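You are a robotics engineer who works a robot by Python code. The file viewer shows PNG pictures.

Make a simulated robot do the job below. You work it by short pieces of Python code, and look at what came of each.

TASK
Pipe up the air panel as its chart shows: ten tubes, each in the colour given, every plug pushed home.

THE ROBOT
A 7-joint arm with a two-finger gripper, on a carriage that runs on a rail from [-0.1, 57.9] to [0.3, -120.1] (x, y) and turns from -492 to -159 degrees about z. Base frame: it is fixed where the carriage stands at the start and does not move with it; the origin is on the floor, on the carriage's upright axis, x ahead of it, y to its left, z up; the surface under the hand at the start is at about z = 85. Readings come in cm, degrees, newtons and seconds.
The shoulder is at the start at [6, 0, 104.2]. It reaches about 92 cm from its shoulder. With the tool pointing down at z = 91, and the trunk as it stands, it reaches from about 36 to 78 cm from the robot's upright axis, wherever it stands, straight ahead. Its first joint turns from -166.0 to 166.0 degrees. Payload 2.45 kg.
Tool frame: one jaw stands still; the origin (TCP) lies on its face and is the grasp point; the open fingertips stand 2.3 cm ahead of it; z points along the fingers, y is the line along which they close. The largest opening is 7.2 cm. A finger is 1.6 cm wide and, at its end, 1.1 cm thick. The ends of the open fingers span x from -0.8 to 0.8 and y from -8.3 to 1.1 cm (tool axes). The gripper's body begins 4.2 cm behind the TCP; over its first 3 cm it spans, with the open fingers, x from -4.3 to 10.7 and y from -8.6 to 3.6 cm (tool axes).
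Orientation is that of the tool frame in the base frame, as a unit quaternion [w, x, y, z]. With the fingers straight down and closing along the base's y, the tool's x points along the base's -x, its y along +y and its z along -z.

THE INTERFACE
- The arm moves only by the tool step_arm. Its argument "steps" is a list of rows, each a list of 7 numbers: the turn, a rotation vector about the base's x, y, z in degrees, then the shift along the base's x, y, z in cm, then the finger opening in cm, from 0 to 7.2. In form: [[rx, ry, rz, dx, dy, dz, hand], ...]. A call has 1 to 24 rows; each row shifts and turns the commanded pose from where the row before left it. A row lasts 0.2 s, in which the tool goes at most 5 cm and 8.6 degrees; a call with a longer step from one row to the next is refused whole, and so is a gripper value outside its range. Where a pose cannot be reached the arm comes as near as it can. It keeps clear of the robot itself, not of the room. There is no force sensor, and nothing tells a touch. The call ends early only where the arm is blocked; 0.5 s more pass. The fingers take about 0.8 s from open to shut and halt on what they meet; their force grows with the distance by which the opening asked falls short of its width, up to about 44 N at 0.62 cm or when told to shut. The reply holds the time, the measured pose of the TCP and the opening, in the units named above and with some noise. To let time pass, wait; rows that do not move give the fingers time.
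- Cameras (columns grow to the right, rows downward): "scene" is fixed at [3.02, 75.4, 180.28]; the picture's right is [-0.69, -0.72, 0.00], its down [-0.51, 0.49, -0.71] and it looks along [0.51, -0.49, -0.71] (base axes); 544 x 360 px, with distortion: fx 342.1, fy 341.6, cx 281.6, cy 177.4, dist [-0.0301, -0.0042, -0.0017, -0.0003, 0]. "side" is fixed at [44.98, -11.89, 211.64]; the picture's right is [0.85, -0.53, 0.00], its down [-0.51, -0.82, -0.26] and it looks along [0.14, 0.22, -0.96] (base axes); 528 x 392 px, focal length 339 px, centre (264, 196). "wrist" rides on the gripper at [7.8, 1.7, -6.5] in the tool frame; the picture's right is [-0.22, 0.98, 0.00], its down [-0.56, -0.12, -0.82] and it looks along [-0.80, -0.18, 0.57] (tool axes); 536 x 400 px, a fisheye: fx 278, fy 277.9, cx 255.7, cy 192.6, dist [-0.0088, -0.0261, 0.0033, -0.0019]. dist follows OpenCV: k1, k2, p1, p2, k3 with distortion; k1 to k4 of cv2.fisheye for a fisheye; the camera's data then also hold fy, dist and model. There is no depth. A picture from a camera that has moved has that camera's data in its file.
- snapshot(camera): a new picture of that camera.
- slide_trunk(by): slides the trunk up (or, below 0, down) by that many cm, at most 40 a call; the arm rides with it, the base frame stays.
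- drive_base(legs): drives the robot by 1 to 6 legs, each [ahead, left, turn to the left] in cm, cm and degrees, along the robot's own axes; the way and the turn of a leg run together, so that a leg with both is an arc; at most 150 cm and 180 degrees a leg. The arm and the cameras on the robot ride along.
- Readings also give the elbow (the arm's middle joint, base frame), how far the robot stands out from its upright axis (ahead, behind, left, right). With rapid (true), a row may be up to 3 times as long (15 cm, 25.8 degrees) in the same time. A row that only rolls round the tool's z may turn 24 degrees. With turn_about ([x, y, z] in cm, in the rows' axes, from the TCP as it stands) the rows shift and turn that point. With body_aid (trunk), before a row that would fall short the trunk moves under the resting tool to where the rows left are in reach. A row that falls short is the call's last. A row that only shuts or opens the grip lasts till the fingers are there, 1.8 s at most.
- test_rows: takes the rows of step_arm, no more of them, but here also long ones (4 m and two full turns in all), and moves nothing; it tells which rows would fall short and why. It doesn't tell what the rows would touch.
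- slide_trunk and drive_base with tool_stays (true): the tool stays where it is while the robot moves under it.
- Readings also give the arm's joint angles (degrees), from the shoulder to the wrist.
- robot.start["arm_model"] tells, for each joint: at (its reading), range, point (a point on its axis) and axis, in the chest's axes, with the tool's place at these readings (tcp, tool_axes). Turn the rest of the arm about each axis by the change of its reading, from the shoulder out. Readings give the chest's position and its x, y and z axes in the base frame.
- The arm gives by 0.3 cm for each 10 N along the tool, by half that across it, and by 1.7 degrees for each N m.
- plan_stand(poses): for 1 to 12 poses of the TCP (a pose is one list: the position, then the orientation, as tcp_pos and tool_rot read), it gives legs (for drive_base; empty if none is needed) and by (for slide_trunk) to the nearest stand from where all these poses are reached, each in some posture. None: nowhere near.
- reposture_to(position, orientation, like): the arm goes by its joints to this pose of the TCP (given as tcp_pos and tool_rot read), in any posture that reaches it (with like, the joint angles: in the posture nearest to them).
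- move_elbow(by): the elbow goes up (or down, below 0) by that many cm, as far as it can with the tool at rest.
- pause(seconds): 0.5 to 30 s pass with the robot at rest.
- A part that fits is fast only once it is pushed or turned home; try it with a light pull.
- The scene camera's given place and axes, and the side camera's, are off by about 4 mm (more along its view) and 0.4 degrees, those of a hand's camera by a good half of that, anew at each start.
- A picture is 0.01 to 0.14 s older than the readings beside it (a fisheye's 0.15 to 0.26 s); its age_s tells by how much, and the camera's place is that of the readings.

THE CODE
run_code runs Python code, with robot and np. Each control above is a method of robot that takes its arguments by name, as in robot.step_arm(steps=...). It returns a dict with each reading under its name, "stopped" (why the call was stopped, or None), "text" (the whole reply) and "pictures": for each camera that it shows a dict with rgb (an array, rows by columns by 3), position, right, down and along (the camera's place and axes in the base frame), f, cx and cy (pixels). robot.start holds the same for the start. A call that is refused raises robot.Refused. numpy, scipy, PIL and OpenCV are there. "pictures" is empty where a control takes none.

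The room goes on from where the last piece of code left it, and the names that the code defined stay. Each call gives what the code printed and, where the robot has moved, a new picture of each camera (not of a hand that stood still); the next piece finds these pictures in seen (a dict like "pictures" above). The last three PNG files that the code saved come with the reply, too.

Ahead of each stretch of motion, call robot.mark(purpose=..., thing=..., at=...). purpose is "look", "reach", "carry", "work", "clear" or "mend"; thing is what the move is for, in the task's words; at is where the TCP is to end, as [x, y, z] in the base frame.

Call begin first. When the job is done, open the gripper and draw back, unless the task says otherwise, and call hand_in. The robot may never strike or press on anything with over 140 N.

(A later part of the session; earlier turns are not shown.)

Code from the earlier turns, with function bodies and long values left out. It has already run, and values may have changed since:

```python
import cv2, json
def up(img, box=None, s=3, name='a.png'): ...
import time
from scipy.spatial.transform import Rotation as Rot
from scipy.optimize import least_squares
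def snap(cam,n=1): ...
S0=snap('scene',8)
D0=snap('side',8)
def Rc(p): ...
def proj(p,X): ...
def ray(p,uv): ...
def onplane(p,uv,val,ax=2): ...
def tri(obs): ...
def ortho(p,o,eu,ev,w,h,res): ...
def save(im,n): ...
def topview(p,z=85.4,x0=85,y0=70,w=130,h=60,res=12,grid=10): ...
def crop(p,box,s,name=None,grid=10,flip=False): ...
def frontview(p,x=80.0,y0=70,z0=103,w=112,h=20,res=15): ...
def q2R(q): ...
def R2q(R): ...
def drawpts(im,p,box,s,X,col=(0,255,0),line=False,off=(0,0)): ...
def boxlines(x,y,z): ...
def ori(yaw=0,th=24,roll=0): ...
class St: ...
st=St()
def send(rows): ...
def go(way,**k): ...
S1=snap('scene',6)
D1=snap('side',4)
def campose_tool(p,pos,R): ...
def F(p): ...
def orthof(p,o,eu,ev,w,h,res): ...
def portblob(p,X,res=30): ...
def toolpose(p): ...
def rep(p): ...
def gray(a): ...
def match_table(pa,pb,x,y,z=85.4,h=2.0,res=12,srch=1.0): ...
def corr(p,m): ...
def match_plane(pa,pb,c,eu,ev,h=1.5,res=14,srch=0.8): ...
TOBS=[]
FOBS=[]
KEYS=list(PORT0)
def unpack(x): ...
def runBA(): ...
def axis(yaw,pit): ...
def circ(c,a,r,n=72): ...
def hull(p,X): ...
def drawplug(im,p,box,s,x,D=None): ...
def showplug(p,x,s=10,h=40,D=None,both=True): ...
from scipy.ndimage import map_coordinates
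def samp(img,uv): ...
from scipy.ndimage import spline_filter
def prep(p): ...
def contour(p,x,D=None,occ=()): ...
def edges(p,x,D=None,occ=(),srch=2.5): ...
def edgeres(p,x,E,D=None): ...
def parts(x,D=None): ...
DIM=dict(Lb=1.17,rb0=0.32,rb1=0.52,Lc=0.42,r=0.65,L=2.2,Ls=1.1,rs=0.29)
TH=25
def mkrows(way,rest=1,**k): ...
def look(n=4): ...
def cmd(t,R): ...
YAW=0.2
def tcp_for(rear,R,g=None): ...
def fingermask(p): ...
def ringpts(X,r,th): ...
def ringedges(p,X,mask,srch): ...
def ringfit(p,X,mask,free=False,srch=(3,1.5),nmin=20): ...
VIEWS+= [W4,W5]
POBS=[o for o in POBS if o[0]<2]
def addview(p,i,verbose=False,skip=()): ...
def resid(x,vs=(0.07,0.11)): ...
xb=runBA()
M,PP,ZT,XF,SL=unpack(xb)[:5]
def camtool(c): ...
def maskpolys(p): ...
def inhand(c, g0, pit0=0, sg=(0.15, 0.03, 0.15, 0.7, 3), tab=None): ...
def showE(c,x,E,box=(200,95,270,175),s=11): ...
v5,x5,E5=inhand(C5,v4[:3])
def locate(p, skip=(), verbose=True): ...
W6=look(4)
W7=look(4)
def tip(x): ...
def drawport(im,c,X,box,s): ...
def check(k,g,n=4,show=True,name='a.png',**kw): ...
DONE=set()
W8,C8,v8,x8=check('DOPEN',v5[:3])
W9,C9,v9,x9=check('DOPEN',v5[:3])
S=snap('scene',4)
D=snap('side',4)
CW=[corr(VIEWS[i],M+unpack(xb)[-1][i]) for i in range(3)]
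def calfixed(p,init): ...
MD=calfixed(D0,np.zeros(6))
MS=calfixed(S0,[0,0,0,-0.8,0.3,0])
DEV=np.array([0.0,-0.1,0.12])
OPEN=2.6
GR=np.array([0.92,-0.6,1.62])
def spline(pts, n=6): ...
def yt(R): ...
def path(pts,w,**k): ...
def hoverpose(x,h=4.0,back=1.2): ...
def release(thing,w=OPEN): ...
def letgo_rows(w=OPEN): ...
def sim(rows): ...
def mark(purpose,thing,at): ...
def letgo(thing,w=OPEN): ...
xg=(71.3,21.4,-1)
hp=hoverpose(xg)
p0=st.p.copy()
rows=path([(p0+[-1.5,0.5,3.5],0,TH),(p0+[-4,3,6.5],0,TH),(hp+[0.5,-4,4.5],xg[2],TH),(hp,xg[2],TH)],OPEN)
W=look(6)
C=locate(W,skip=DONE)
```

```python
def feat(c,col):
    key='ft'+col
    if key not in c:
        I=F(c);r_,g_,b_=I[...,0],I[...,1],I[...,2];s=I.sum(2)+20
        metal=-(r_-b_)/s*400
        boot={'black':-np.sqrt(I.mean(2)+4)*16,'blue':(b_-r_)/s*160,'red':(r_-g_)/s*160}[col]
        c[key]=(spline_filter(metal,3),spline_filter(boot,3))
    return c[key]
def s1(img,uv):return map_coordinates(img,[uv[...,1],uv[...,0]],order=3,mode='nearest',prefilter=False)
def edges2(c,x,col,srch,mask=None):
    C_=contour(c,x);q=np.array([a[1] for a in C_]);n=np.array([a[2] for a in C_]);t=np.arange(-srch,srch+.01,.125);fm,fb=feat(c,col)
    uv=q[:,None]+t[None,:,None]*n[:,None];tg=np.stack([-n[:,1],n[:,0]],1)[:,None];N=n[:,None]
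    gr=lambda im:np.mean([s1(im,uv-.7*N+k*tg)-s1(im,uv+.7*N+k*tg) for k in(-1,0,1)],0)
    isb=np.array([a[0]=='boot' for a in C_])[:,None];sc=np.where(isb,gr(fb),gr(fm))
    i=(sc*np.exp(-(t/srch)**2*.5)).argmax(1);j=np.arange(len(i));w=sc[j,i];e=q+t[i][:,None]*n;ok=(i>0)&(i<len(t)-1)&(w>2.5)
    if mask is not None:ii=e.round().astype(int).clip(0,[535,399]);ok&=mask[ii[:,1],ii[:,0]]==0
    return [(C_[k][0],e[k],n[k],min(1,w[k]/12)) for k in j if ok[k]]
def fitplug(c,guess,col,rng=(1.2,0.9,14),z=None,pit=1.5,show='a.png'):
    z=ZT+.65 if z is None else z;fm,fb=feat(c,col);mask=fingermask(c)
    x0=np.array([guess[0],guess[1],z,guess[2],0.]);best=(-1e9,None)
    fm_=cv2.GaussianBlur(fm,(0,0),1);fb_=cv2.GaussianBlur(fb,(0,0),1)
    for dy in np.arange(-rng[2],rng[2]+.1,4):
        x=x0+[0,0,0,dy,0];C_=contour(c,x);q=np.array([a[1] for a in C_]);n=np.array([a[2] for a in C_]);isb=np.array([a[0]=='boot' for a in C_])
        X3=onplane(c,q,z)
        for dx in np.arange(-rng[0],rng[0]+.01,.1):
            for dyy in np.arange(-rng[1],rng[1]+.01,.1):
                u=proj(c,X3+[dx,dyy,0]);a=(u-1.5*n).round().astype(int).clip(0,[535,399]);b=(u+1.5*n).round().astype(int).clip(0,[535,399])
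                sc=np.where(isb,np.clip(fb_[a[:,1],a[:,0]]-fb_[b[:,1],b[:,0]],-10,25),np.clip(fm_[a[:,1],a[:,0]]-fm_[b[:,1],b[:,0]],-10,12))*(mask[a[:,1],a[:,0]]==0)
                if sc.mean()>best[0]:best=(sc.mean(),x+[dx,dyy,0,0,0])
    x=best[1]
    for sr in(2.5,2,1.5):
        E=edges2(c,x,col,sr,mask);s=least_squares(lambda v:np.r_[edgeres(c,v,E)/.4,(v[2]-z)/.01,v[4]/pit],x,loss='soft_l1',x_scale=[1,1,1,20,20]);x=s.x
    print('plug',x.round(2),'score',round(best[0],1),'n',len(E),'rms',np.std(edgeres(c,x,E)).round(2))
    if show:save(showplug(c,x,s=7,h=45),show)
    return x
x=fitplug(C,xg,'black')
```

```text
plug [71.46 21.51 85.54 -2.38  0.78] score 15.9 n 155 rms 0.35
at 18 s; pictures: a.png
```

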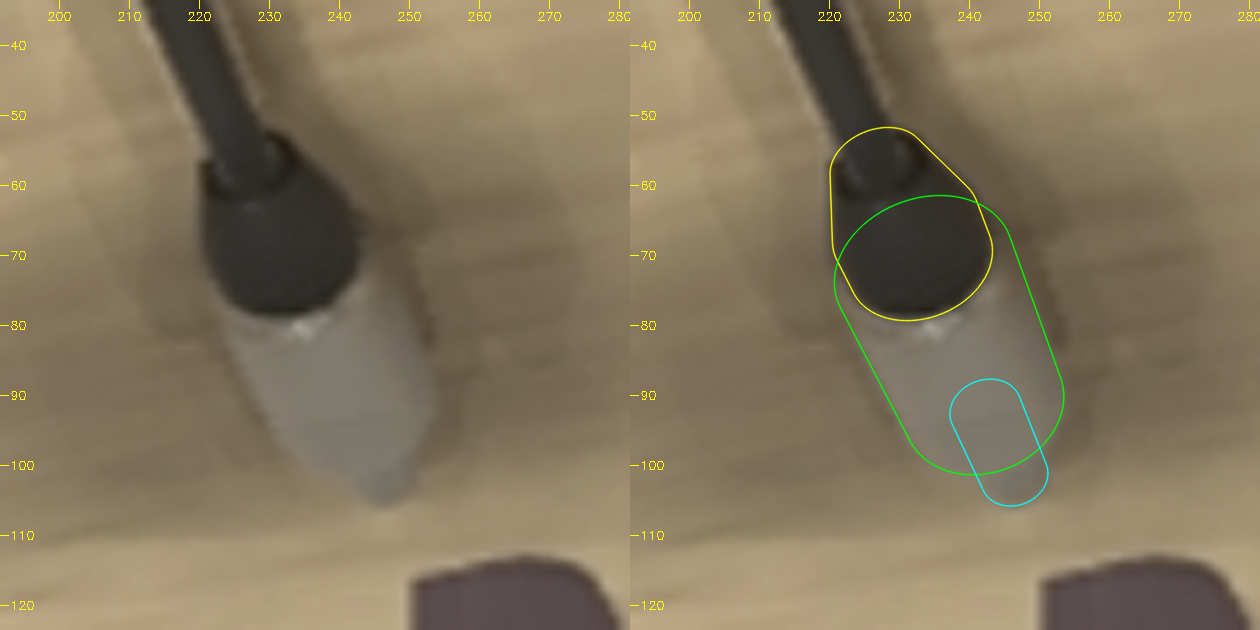

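```python
def ov(p,m,c,h=26,s=14):
    t,R=camtool(c);p=corr(p,m);cc=proj(p,t+R@[-1,0,-5])[0].round().astype(int);box=np.array([cc[0]-h,cc[1]-h,cc[0]+h,cc[1]+h]);im=crop(p,box,s);im=np.clip(255*(im/255.)**0.6,0,255).astype(np.uint8)
    for l in boxlines((-.8,.8),(0,1.1),(2.3,-4.2)): drawpts(im,p,box,s,t+l@R.T,line=True)
    for zz,col in((-4.2,(255,0,0)),(-5.2,(255,255,0)),(-6.2,(0,255,255)),(-9.2,(255,0,255))):
        drawpts(im,p,box,s,t+np.array([[-4.3,-1.5,zz],[-4.3,1.5,zz],[-2,1.5,zz]])@R.T,col,line=True)
    return im
S12=snap('scene',6);D12=snap('side',6)
save(np.vstack([np.hstack([ov(S0,MS,CW[0]),ov(S1,MS,CW[1])]),np.hstack([ov(S12,MS,C),ov(D1,MD,CW[1])])]),'a.png')
```

```text
at 18 s; pictures: a.png
```

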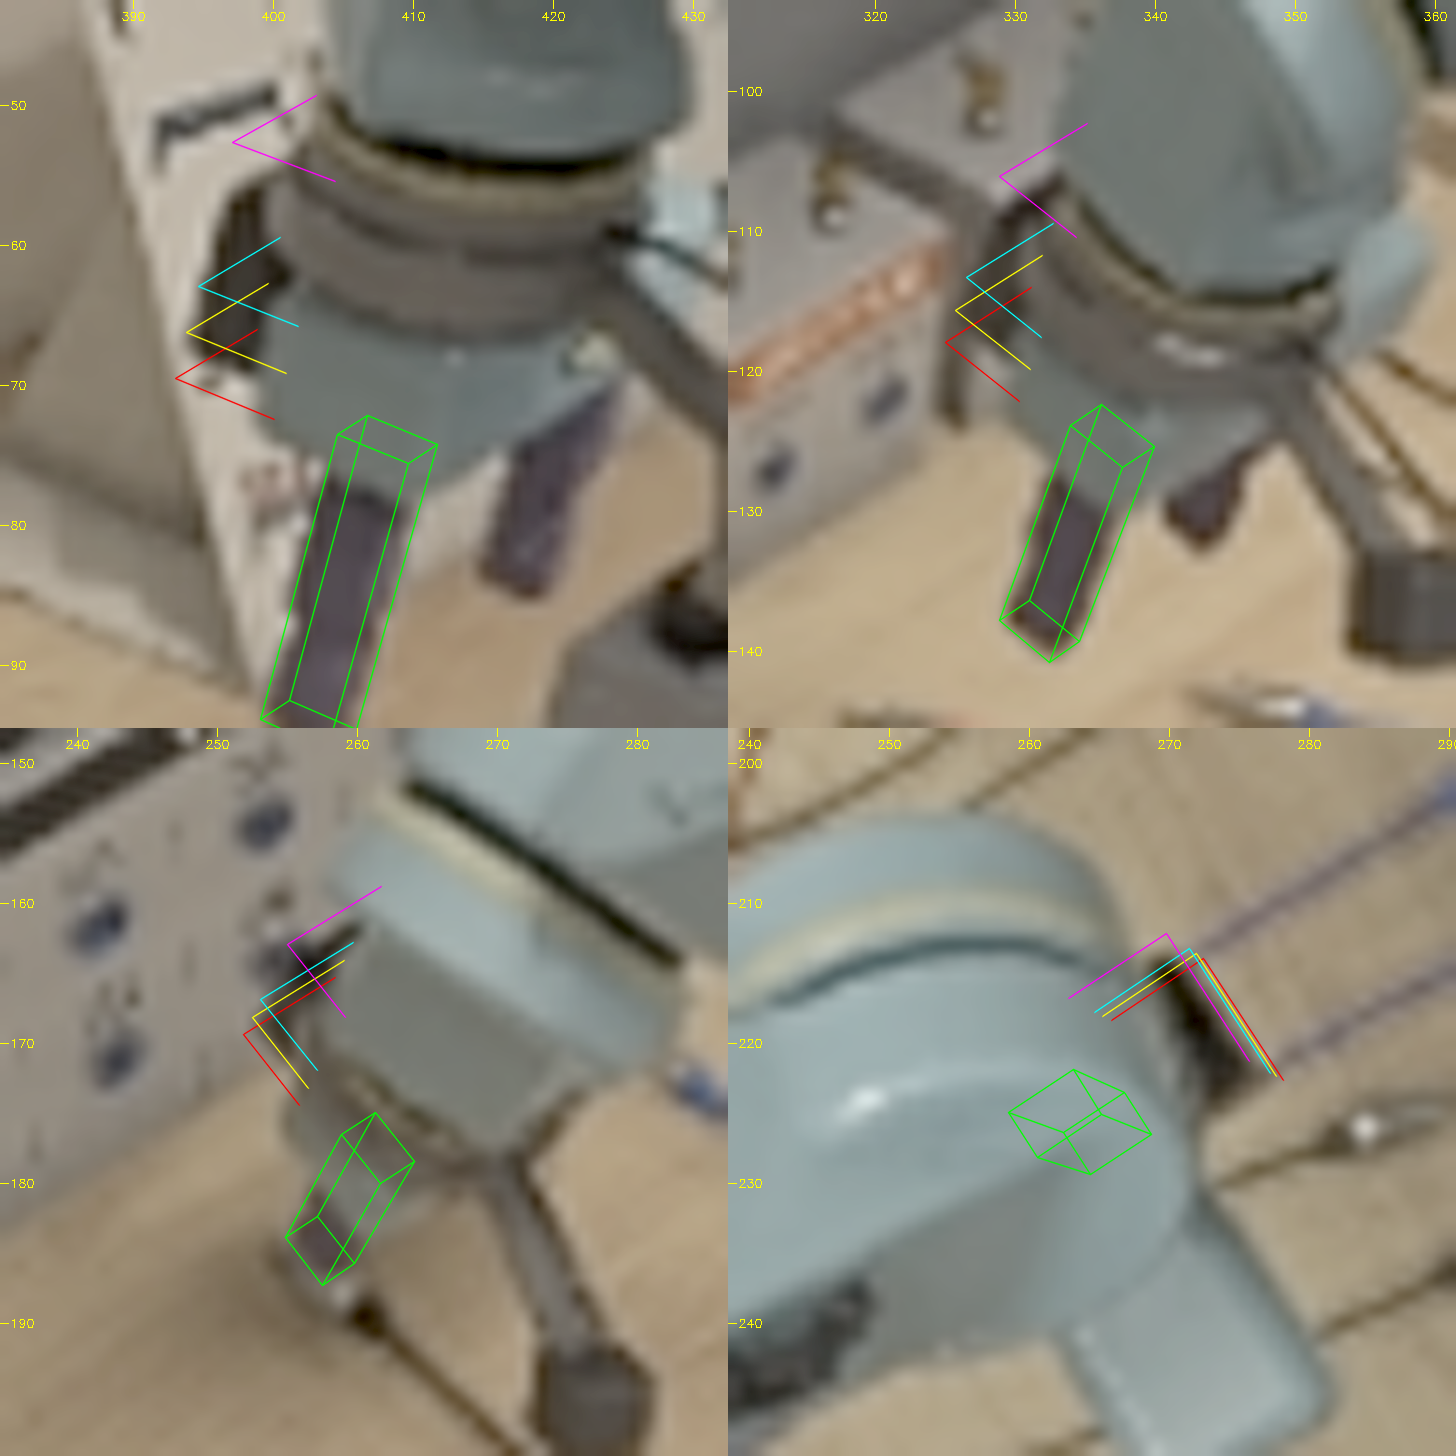

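```python
TH=28;GR=np.array([0.89,-0.6,1.60])
def grab(x,gap=0.22,dz=0.0,dev=None,yaw=None,pre=None):
    yaw=x[3] if yaw is None else yaw
    dev=np.array([st.dp[0]*.5,st.dp[1]*.7+DEV[1]*.3,0.5*st.dp[2]+0.5*0.14]) if dev is None else dev
    R=ori(yaw,TH);t=np.array([x[0],x[1],ZT+.65+dz])-R@(GR+[0,-gap-0.05,0])-dev
    w=st.w;rows=path((pre or [])+[(t+[-0.35,0,1.3],yaw,TH),(t,yaw,TH)],w,vmax=2.2,rest=0)
    print('corner over bench',((t+dev+R@[.8,0,2.3])[2]-ZT).round(2))
    sh=R@[0,-gap*.5,0]
    r=send(rows+[[0,0,0,*map(float,sh),w],[0,0,0,0,0,0,0.0]])
    p=look(4);c=locate(p,skip=DONE);v,xx,E=inhand(c,GR,tab=ZT+.65)
    print('grip',v.round(2),'plug',xx.round(2));save(showE(c,xx,E,s=8),'a.png');st.g=v;return v
v=grab(x)
```

```text
corner over bench 0.07
t 20.0 tcp [71.5, 22.37, 87.48] err [-0.07 -0.03  0.15] [ 0.02 -0.24 -0.1 ] w 1.12 q [-28.8, 56.7, -12.6, 79.1, -11.0, 22.4, 25.7] 
tool [71.44 22.15 87.48] dev [-0.13 -0.25  0.15] [ 0.02 -0.15 -0.13]
ports ['CLAMP', 'VOPEN', 'P', '3B', '4B', 'DSHUT'] maxres 0.26 corr [ 0.09 -0.09  0.12  0.04 -0.05 -0.03] dev [ 0.   -0.19  0.05] [-0.01 -0.11 -0.16]
grip [ 0.91 -0.56  1.58  0.75  0.58] plug [71.49 21.66 85.55 -1.79  0.69]
at 20 s; pictures: scene, wrist, side, a.png
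```

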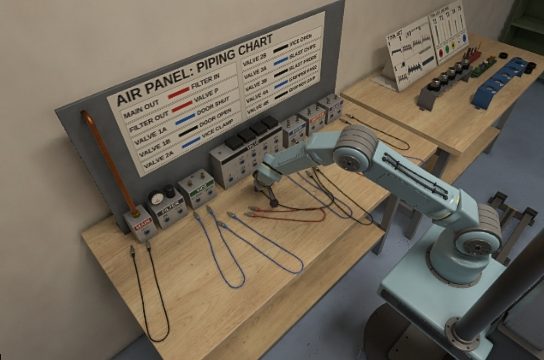

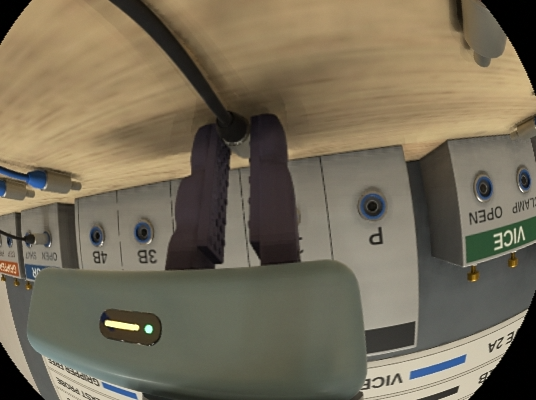

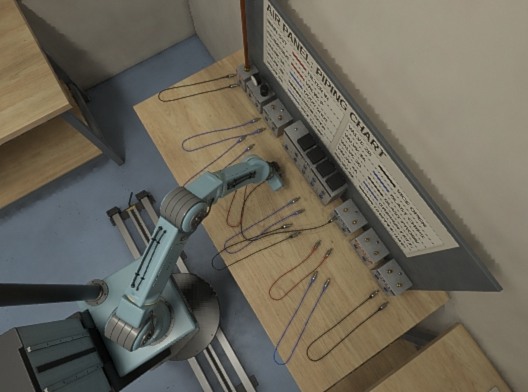

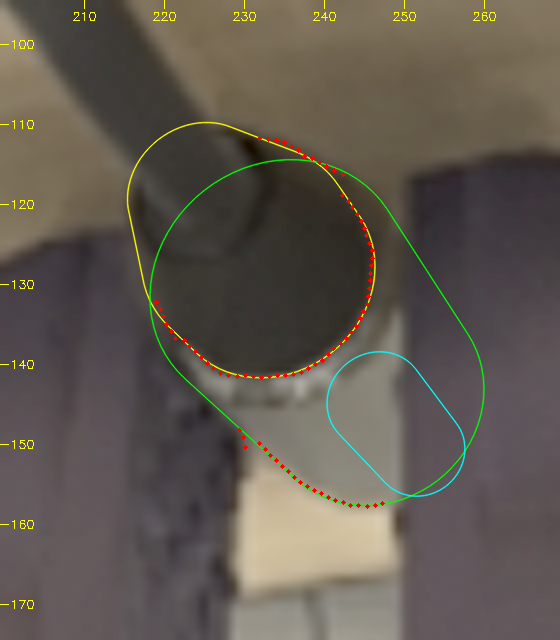

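```python
for p in (W6,W7,W8,W9,W):
    VIEWS.append(p);POBS+=[(len(VIEWS)-1,k,uv) for k,uv,n in p['pobs'] if n>32]
_loc=locate;ALL=[]
def locate(p,**k):
    c=_loc(p,**k);ALL.append(p);st.c=c;return c
def adopt(p):
    VIEWS.append(p);POBS.extend([(len(VIEWS)-1,k,uv) for k,uv,n in p['pobs'] if n>32])
FDEV=np.array([-0.03,-0.12,0.03])
def prepose(k,gap=0.35,g=None,dev=None):
    g=st.g if g is None else g;R=ori(YAW,TH);a=R@(ori(0,TH).T@axis(g[3]*.5,g[4]*.5))
    return PP[k]-[gap,0,0]-3.3*a-R@g[:3]-(FDEV if dev is None else dev)
def carry(k,thing,via,run=2.2,vmax=3.2,dev=None):
    pe=prepose(k,dev=dev);mark('carry',thing,pe+[1.85,0,0])
    rows=path(via+[(pe-[run,0,0],YAW,TH)],0.0,vmax=vmax,rest=0)
    rows+=[[0,0,0,run*f,0,0,0.0] for f in(0.4,0.38,0.22)]+[[0]*7]
    r=send(rows)
    p,c,v,x=check(k,st.g[:3],pit0=st.g[4]);st.x=x;st.v=v;return x
pe=prepose('1B');print(pe)
x=carry('1B','black tube, plug into VALVE 1B',[(st.p+[0.2,0,2.2],-1,TH)],run=3.0,vmax=2.0)
```

```text
[76.77563301 22.69883325 90.68807293]
t 21.7 tcp [77.0, 22.55, 90.87] err [ 0.22 -0.15  0.18] [-0.03 -0.13 -0.09] w 1.12 q [-23.9, 60.1, -8.5, 63.2, -14.0, 35.5, 15.8] 
tool [76.77 22.48 90.76] dev [-0.   -0.22  0.07] [-0.06 -0.09 -0.22]
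ports ['VOPEN', 'P', '2B', '3B', '4B', '3A', '4A'] maxres 0.12 corr [ 0.   -0.11 -0.07  0.02 -0.03  0.01] dev [-0.08 -0.2  -0.03] [-0.06 -0.07 -0.24]
grip [ 0.94 -0.53  1.54  0.34  0.48] plug [76.59 21.97 88.86  0.3   0.55] tip-port [-0.44 -0.07 -0.02]
at 22 s; pictures: scene, wrist, side, a.png
```

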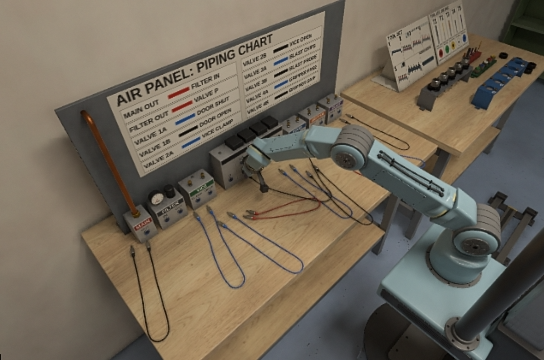

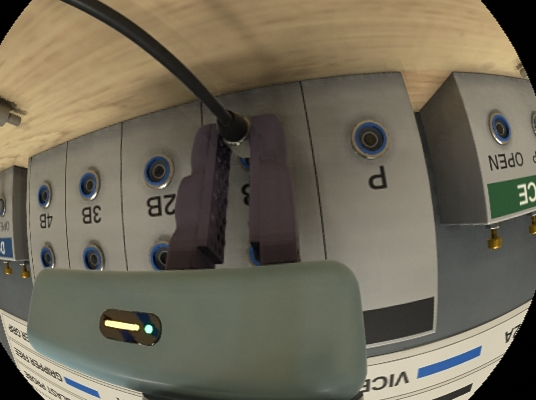

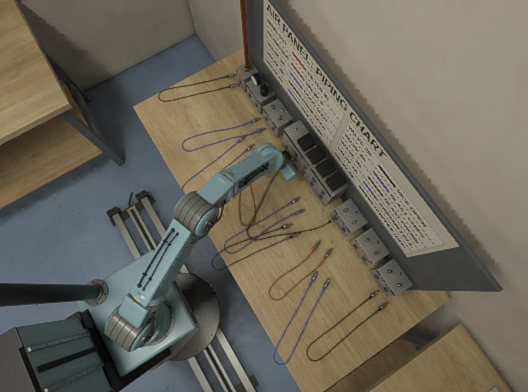

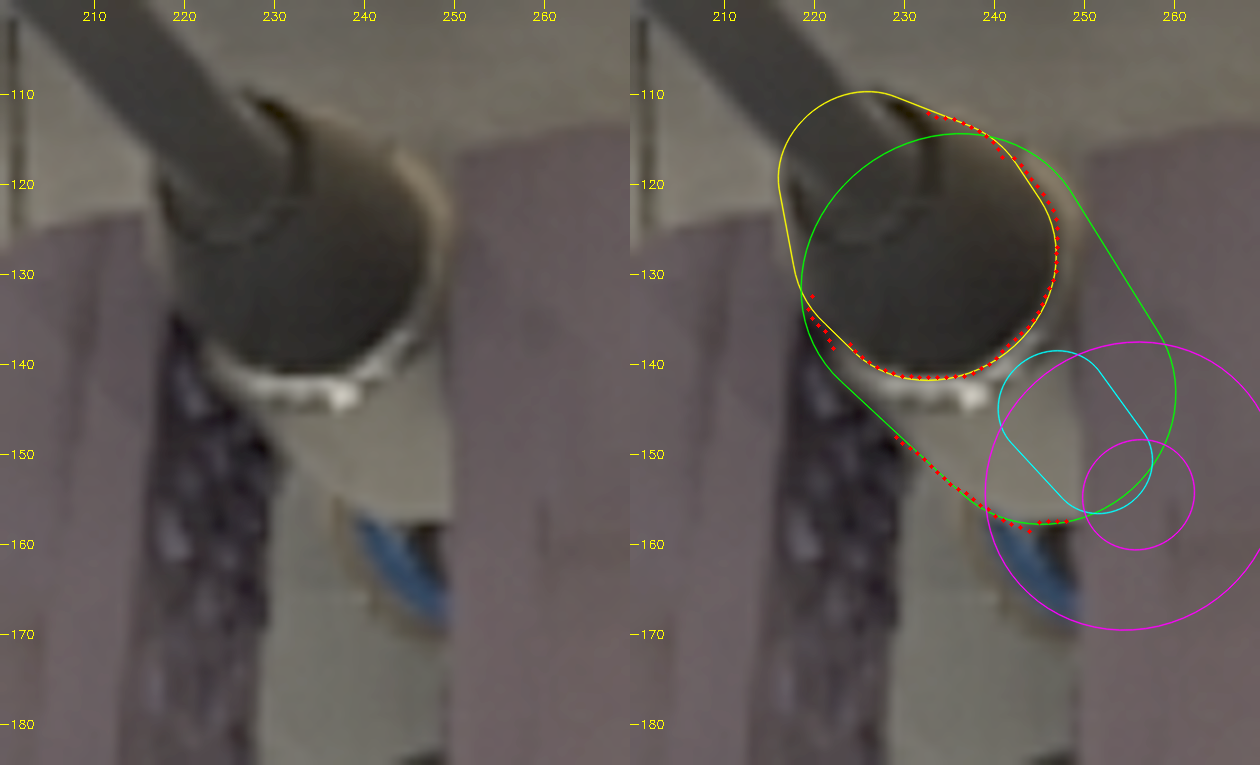

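```python
GR=np.array([0.91,-0.565,1.58]);HOME=1.47
def depth(k,x):return (tip(x)-PP[k])[0]
def gprior():g=st.g[:3].copy();g[1]=-0.565;return g
def insert(k,thing,e=None,adj=(0,0),over=0.72,pull=True):
    e=tip(st.x)-PP[k] if e is None else np.array(e)
    mark('work',thing,st.p+[HOME-e[0],-e[1],-e[2]])
    d=0.85-e[0];f=min(0.45,max(0.15,0.1-e[0]))
    r=send([[0,0,0,f,float(-e[1]+adj[0]),float(-e[2]+adj[1]),0.0],[0,0,0,(d-f)/2,0,0,0.0],[0,0,0,(d-f)/2,0,0,0.0],[0]*7])
    p,c,v,x=check(k,gprior(),n=3,pit0=st.g[4]);st.x=x
    if depth(k,x)<0.5:print('NOT ENTERED');return False
    return seat(k,HOME-0.85+over,pull)
def seat(k,d,pull=True):
    r=send([[0,0,0,d/3,0,0,0.0]]*3+[[0]*7])
    p,c,v,x=check(k,gprior(),n=3,pit0=st.g[4]);st.x=x;d1=depth(k,x)
    if d1<1.33:print('NOT HOME');return False
    b=-st.dp[0]+0.38
    r=send([[0,0,0,-b*.6,0,0,0.0],[0,0,0,-b*.4,0,0,0.0],[0]*7])
    p,c,v,x=check(k,gprior(),n=3,pit0=st.g[4],name='b.png');st.x=x
    ok=depth(k,x)>d1-0.1;print('HOLDS' if ok else 'CAME BACK')
    if ok:DONE.add(k)
    return ok
insert('1B','black tube, push plug home in VALVE 1B',e=(-0.40,-0.08,-0.03))
```

```text
t 22.7 tcp [77.96, 22.64, 90.84] err [-0.07 -0.14  0.12] [-0.06  0.09 -0.45] w 1.12 q [-23.3, 61.9, -8.4, 59.0, -14.5, 38.6, 14.6] 
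tool [77.84 22.48 90.84] dev [-0.18 -0.3   0.12] [-0.11  0.21 -0.4 ]
ports ['VOPEN', 'P', '2B', '3B', '4B', '3A', '4A'] maxres 0.22 corr [ 0.12 -0.11  0.01  0.   -0.08  0.06] dev [-0.16 -0.18  0.02] [-0.06  0.22 -0.48]
grip [ 0.85 -0.55  1.64 -0.36  1.29] plug [77.87 22.05 88.89 -0.64  1.08] tip-port [ 0.84 -0.05  0.04]
t 23.6 tcp [78.65, 22.72, 90.93] err [-0.72 -0.06  0.21] [-0.09  0.93 -0.81] w 1.12 q [-22.8, 63.8, -8.1, 54.6, -14.9, 42.6, 13.0] 
tool [78.58 22.55 90.83] dev [-0.79 -0.23  0.11] [-0.08  1.07 -0.81]
ports ['VOPEN', 'P', '2B', '3B', '4B', '2A', '3A', '4A'] maxres 0.34 corr [ 0.05 -0.09 -0.04 -0.03  0.01 -0.01] dev [-0.83 -0.16  0.04] [-0.1   1.04 -0.8 ]
grip [ 0.82 -0.57  1.68 -1.39  0.54] plug [78.56 22.04 88.89 -1.99 -0.5 ] tip-port [ 1.52 -0.13 -0.05]
t 24.3 tcp [78.46, 22.54, 90.72] err [ 0.3  -0.24  0.  ] [ 0.   -0.38 -0.2 ] w 1.12 q [-23.1, 62.5, -8.3, 57.7, -14.5, 38.7, 14.2] 
tool [78.48 22.56 90.75] dev [ 0.32 -0.22  0.04] [-0.01 -0.3  -0.19]
ports ['VOPEN', 'P', '2B', '3B', '4B', '2A', '3A', '4A'] maxres 0.25 corr [ 0.05 -0.05  0.02  0.04 -0.15 -0.01] dev [ 0.34 -0.2  -0.02] [-0.03 -0.24 -0.34]
grip [ 0.88 -0.55  1.62 -0.34  1.08] plug [78.48 22.03 88.86 -0.48  1.32] tip-port [ 1.45 -0.05  0.02]
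HOLDS
at 24 s; pictures: scene, wrist, side, a.png, b.png
```

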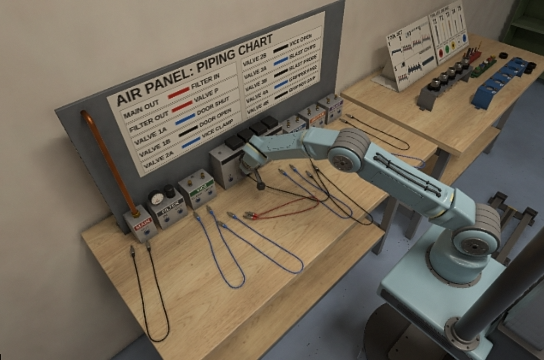

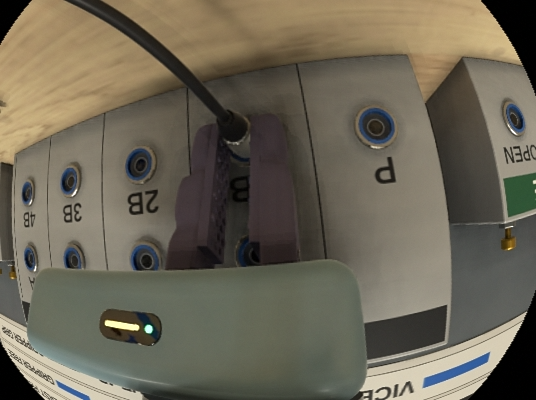

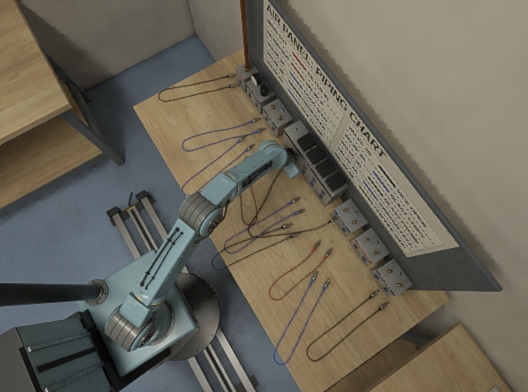

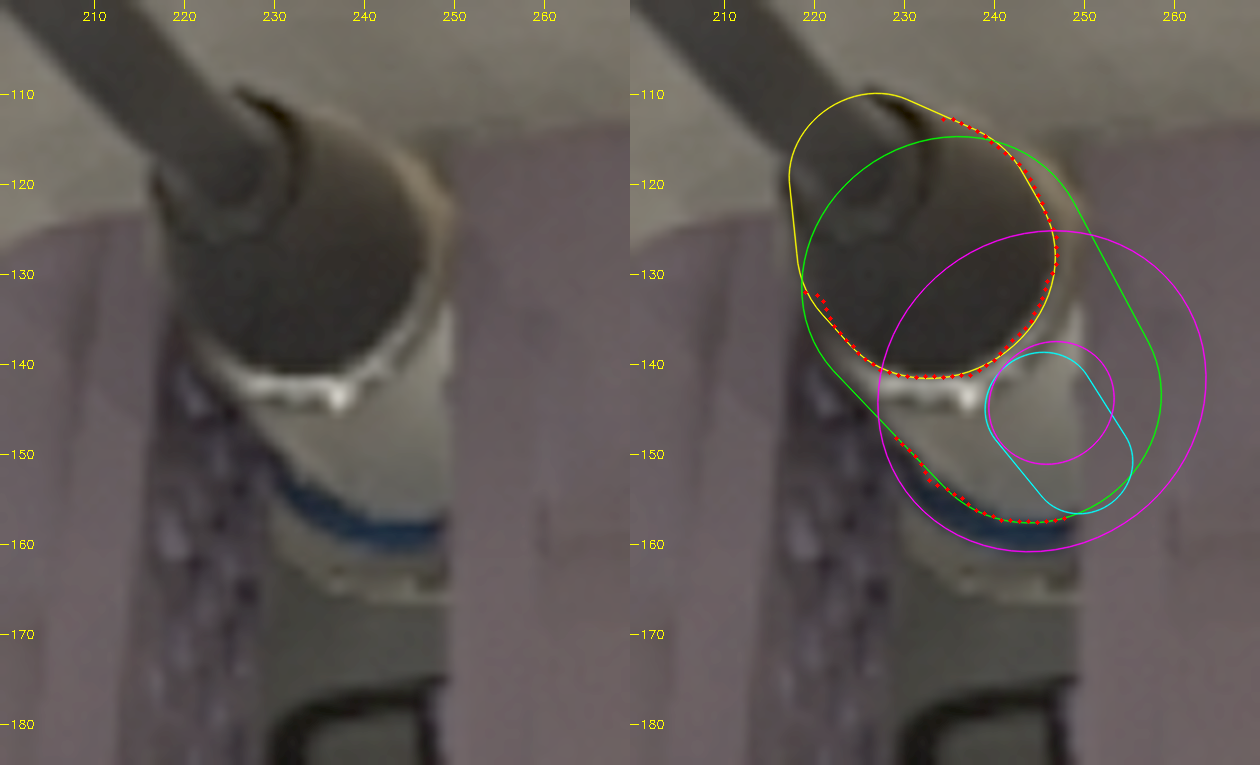

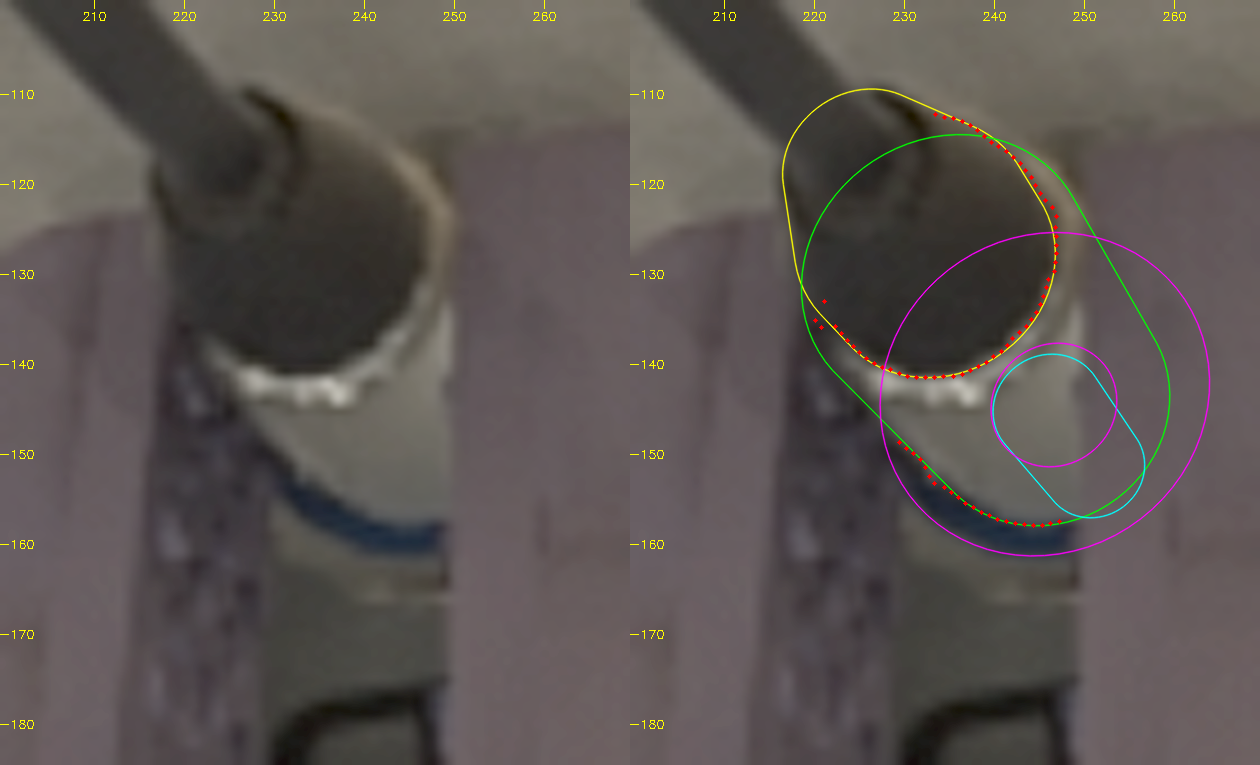

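```python
for p in ALL[:]:adopt(p)
ALL.clear()
def runBA():
    global xb,M,PP,ZT,XF,SL
    n0=len(xb);x0=np.r_[xb,np.zeros(32+2*len(TOBS)+2*len(FOBS)+6*len(VIEWS)-n0)]
    s=least_squares(resid,x0,loss='soft_l1',max_nfev=12);sd=np.sqrt(np.diag(np.linalg.inv(s.jac.T@s.jac)))
    print('rms',np.sqrt(np.mean(resid(s.x)**2)));print(s.x[:12].round(3));print(sd[:12].round(3));xb=s.x;M,PP,ZT,XF,SL=unpack(xb)[:5]
    print({k:round(float(PP[k][1]),2) for k in PP},np.std(unpack(xb)[-1],0).round(2))
t=time.time();runBA();print(time.time()-t)
def layout(y0=75,w=120,x0=84,h=52,res=14,name='a.png'):
    S=corr(snap('scene',5),MS);D=corr(snap('side',5),MD);st.S,st.D=S,D
    save(np.vstack([topview(p,z=ZT+.6,x0=x0,y0=y0,w=w,h=h,res=res,grid=5) for p in(S,D)]),name)
layout()
```

```text
rms 0.7062673249640762
[ 0.009 -0.036  0.013  0.055  0.002  0.167 80.383 -0.003 88.92  93.932 84.889 80.697]
[0.051 0.068 0.052 0.101 0.092 0.043 0.067 0.002 0.077 0.075 0.08  0.073]
{'MAIN': 62.53, 'FIN': 55.31, 'FOUT': 49.96, 'CLAMP': 42.7, 'VOPEN': 37.47, 'P': 28.05, '1B': 22.05, '2B': 16.22, '3B': 10.44, '4B': 4.63, '1A': 22.05, '2A': 16.23, '3A': 10.43, '4A': 4.63, 'DOPEN': -4.9, 'DSHUT': -10.13, 'GRIP': -17.45, 'FREE': -22.68, 'CHIPS': -29.99, 'PROBE': -35.24} [0.05 0.06 0.07 0.03 0.02 0.05]
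9.014134883880615
at 24 s; pictures: a.png
```

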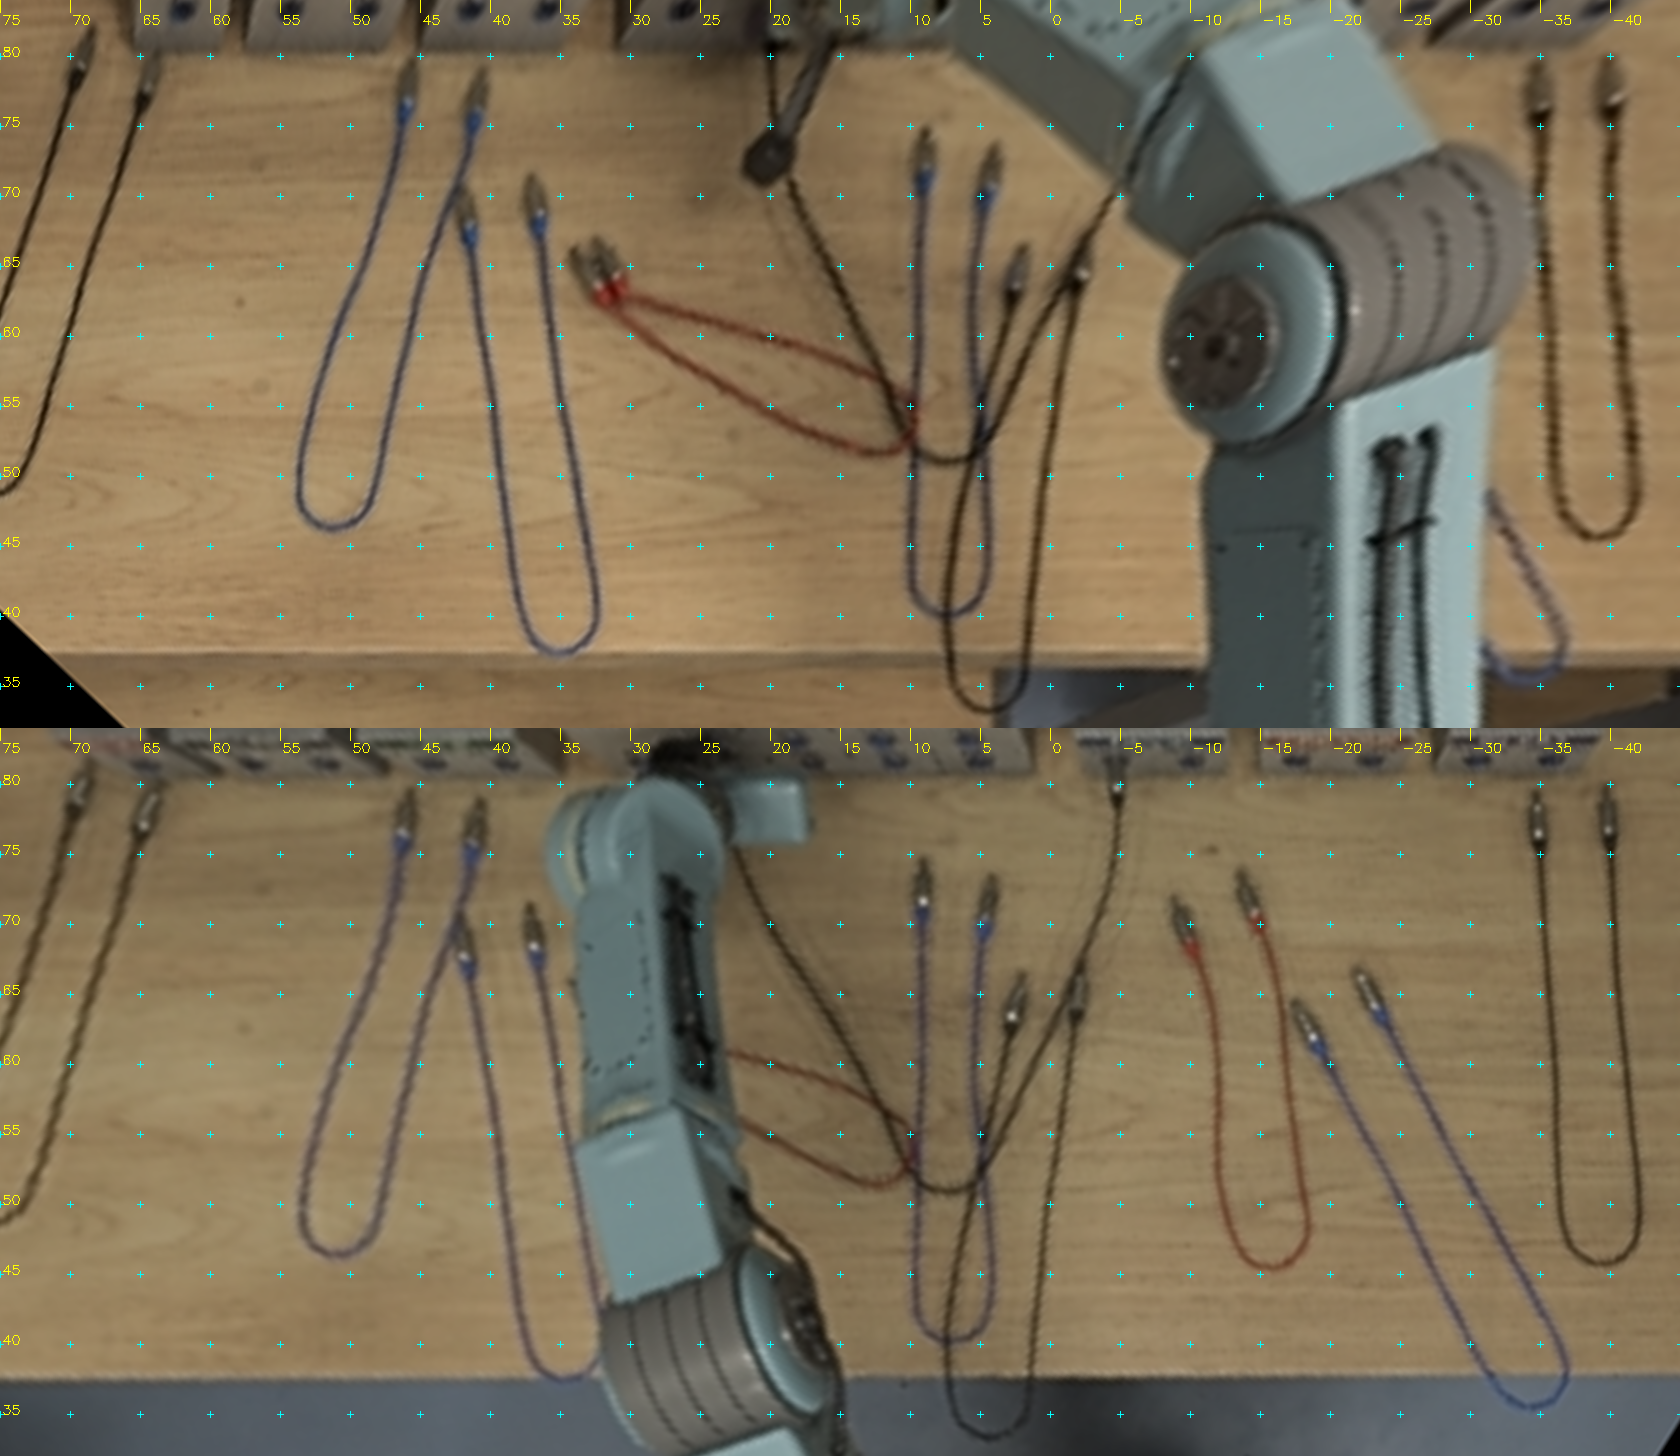

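```python
S=corr(snap('scene',16),MS);D=corr(snap('side',16),MD)
def zoomat(p,X,h=16,s=24):
    c=proj(p,X)[0].round().astype(int);return crop(p,(c[0]-h,c[1]-h,c[0]+h,c[1]+h),s,grid=0)
save(np.vstack([np.hstack([zoomat(S,[54,9,85.3]),zoomat(D,[54,9,85.3])]),np.hstack([zoomat(S,[64,32,85.3]),zoomat(S,[64,0,85.3])])]),'a.png')
save(np.hstack([zoomat(CW[0],[52,18,85.3],h=20,s=20),zoomat(CW[0],[54,4.5,85.3],h=20,s=20)]),'b.png')
```

```text
Traceback (most recent call last):
  File "code35", line 6, in <module>
    save(np.hstack([zoomat(CW[0],[52,18,85.3],h=20,s=20),zoomat(CW[0],[54,4.5,85.3],h=20,s=20)]),'b.png')
                    ~~~~~~^^^^^^^^^^^^^^^^^^^^^^^^^^^^^^
  File "code35", line 4, in zoomat
    c=proj(p,X)[0].round().astype(int);return crop(p,(c[0]-h,c[1]-h,c[0]+h,c[1]+h),s,grid=0)
                                              ~~~~^^^^^^^^^^^^^^^^^^^^^^^^^^^^^^^^^^^^^^^^^^
  File "code3", line 4, in crop
    im=cv2.resize(img,None,fx=s,fy=s,interpolation=cv2.INTER_CUBIC).copy()
       ~~~~~~~~~~^^^^^^^^^^^^^^^^^^^^^^^^^^^^^^^^^^^^^^^^^^^^^^^^^^
cv2.error: OpenCV(4.12.0) /io/opencv/modules/imgproc/src/resize.cpp:4208: error: (-215:Assertion failed) !ssize.empty() in function 'resize'
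at 24 s; pictures: a.png
```

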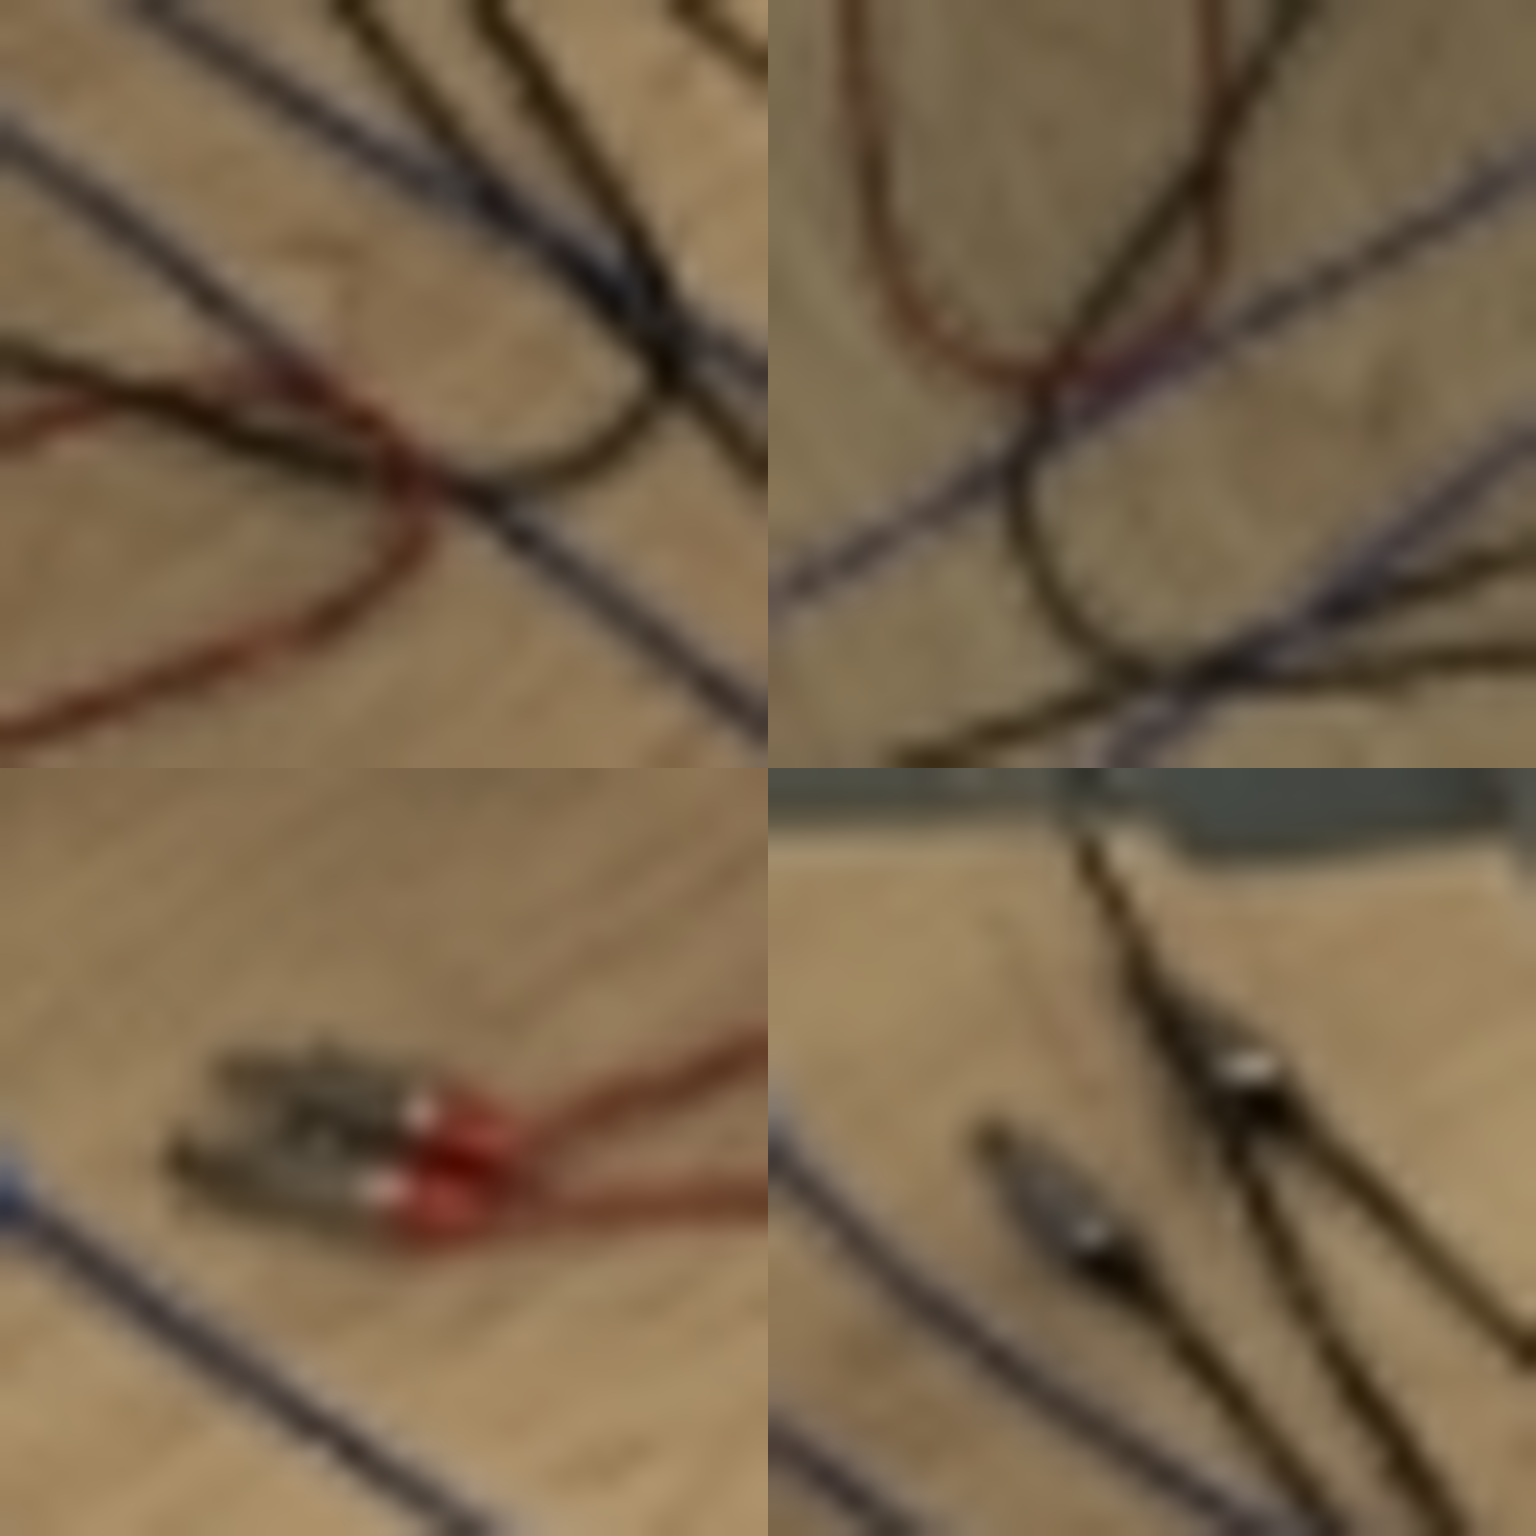

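```python
def guess(p,x0,col,rng=(1.5,1.5,20),show=None):
    return fitplug(p,x0,col,rng=rng,show=show)
save(np.vstack([topview(p,z=ZT+.65,x0=80,y0=12,w=56,h=22,res=28,grid=2) for p in (CW[1],D)]),'b.png')
def reach(xg,thing,col,via,w=None,rng=(1.2,0.9,14),h=4.0,back=1.2,vmax=4.0):
    hp=hoverpose(xg,h,back);mark('reach',thing,hp+[back,0,-h])
    rows=path(via+[(hp,xg[2],TH)],w or st.w,vmax=vmax)
    t=robot.test_rows(steps=rows[:24])['text']
    if 'every row is in reach' not in t:print(t);return
    send(rows);p=look(6);c=locate(p,skip=DONE);st.xp=fitplug(c,xg,col,rng=rng);return st.xp
def out(h=3.5):return (st.p+[-0.55*h,0.35,h],YAW,TH)
letgo('black tube, plug in VALVE 1B')
xg=(68.4,-9.8,20);hp=hoverpose(xg)
x=reach(xg,'red tube, plug for MAIN OUT','red',[out(),(st.p+[-5.5,-4,7.5],3,TH),(hp+[0.5,5,5],17,TH)])
```

```text
t 25.0 tcp [78.42, 22.65, 90.67] err [ 0.01 -0.13 -0.05] [-0.11 -0.13 -0.23] w 2.61 q [-23.0, 62.8, -8.1, 57.1, -14.6, 39.5, 13.8] 
t 27.9 tcp [67.18, -9.36, 91.28] err [ 0.15 -0.08  0.04] [0.04 0.02 0.31] w 2.61 q [29.8, 47.7, 25.6, 96.5, -14.1, 18.0, -31.9] 
tool [67.17 -9.41 91.2 ] dev [ 0.13 -0.13 -0.04] [-0.03  0.05  0.12]
ports ['2B', '3B', '4B', '1A', '2A', '3A', '4A', 'DSHUT', 'GRIP', 'FREE', 'CHIPS'] maxres 0.12 corr [ 0.08  0.09 -0.09 -0.08 -0.04  0.07] dev [ 0.05 -0.07  0.05] [ 0.04 -0.02  0.07]
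plug [68.61 -9.97 85.53 21.3  -0.6 ] score 12.7 n 129 rms 0.2
at 28 s; pictures: scene, wrist, side, b.png, a.png
```

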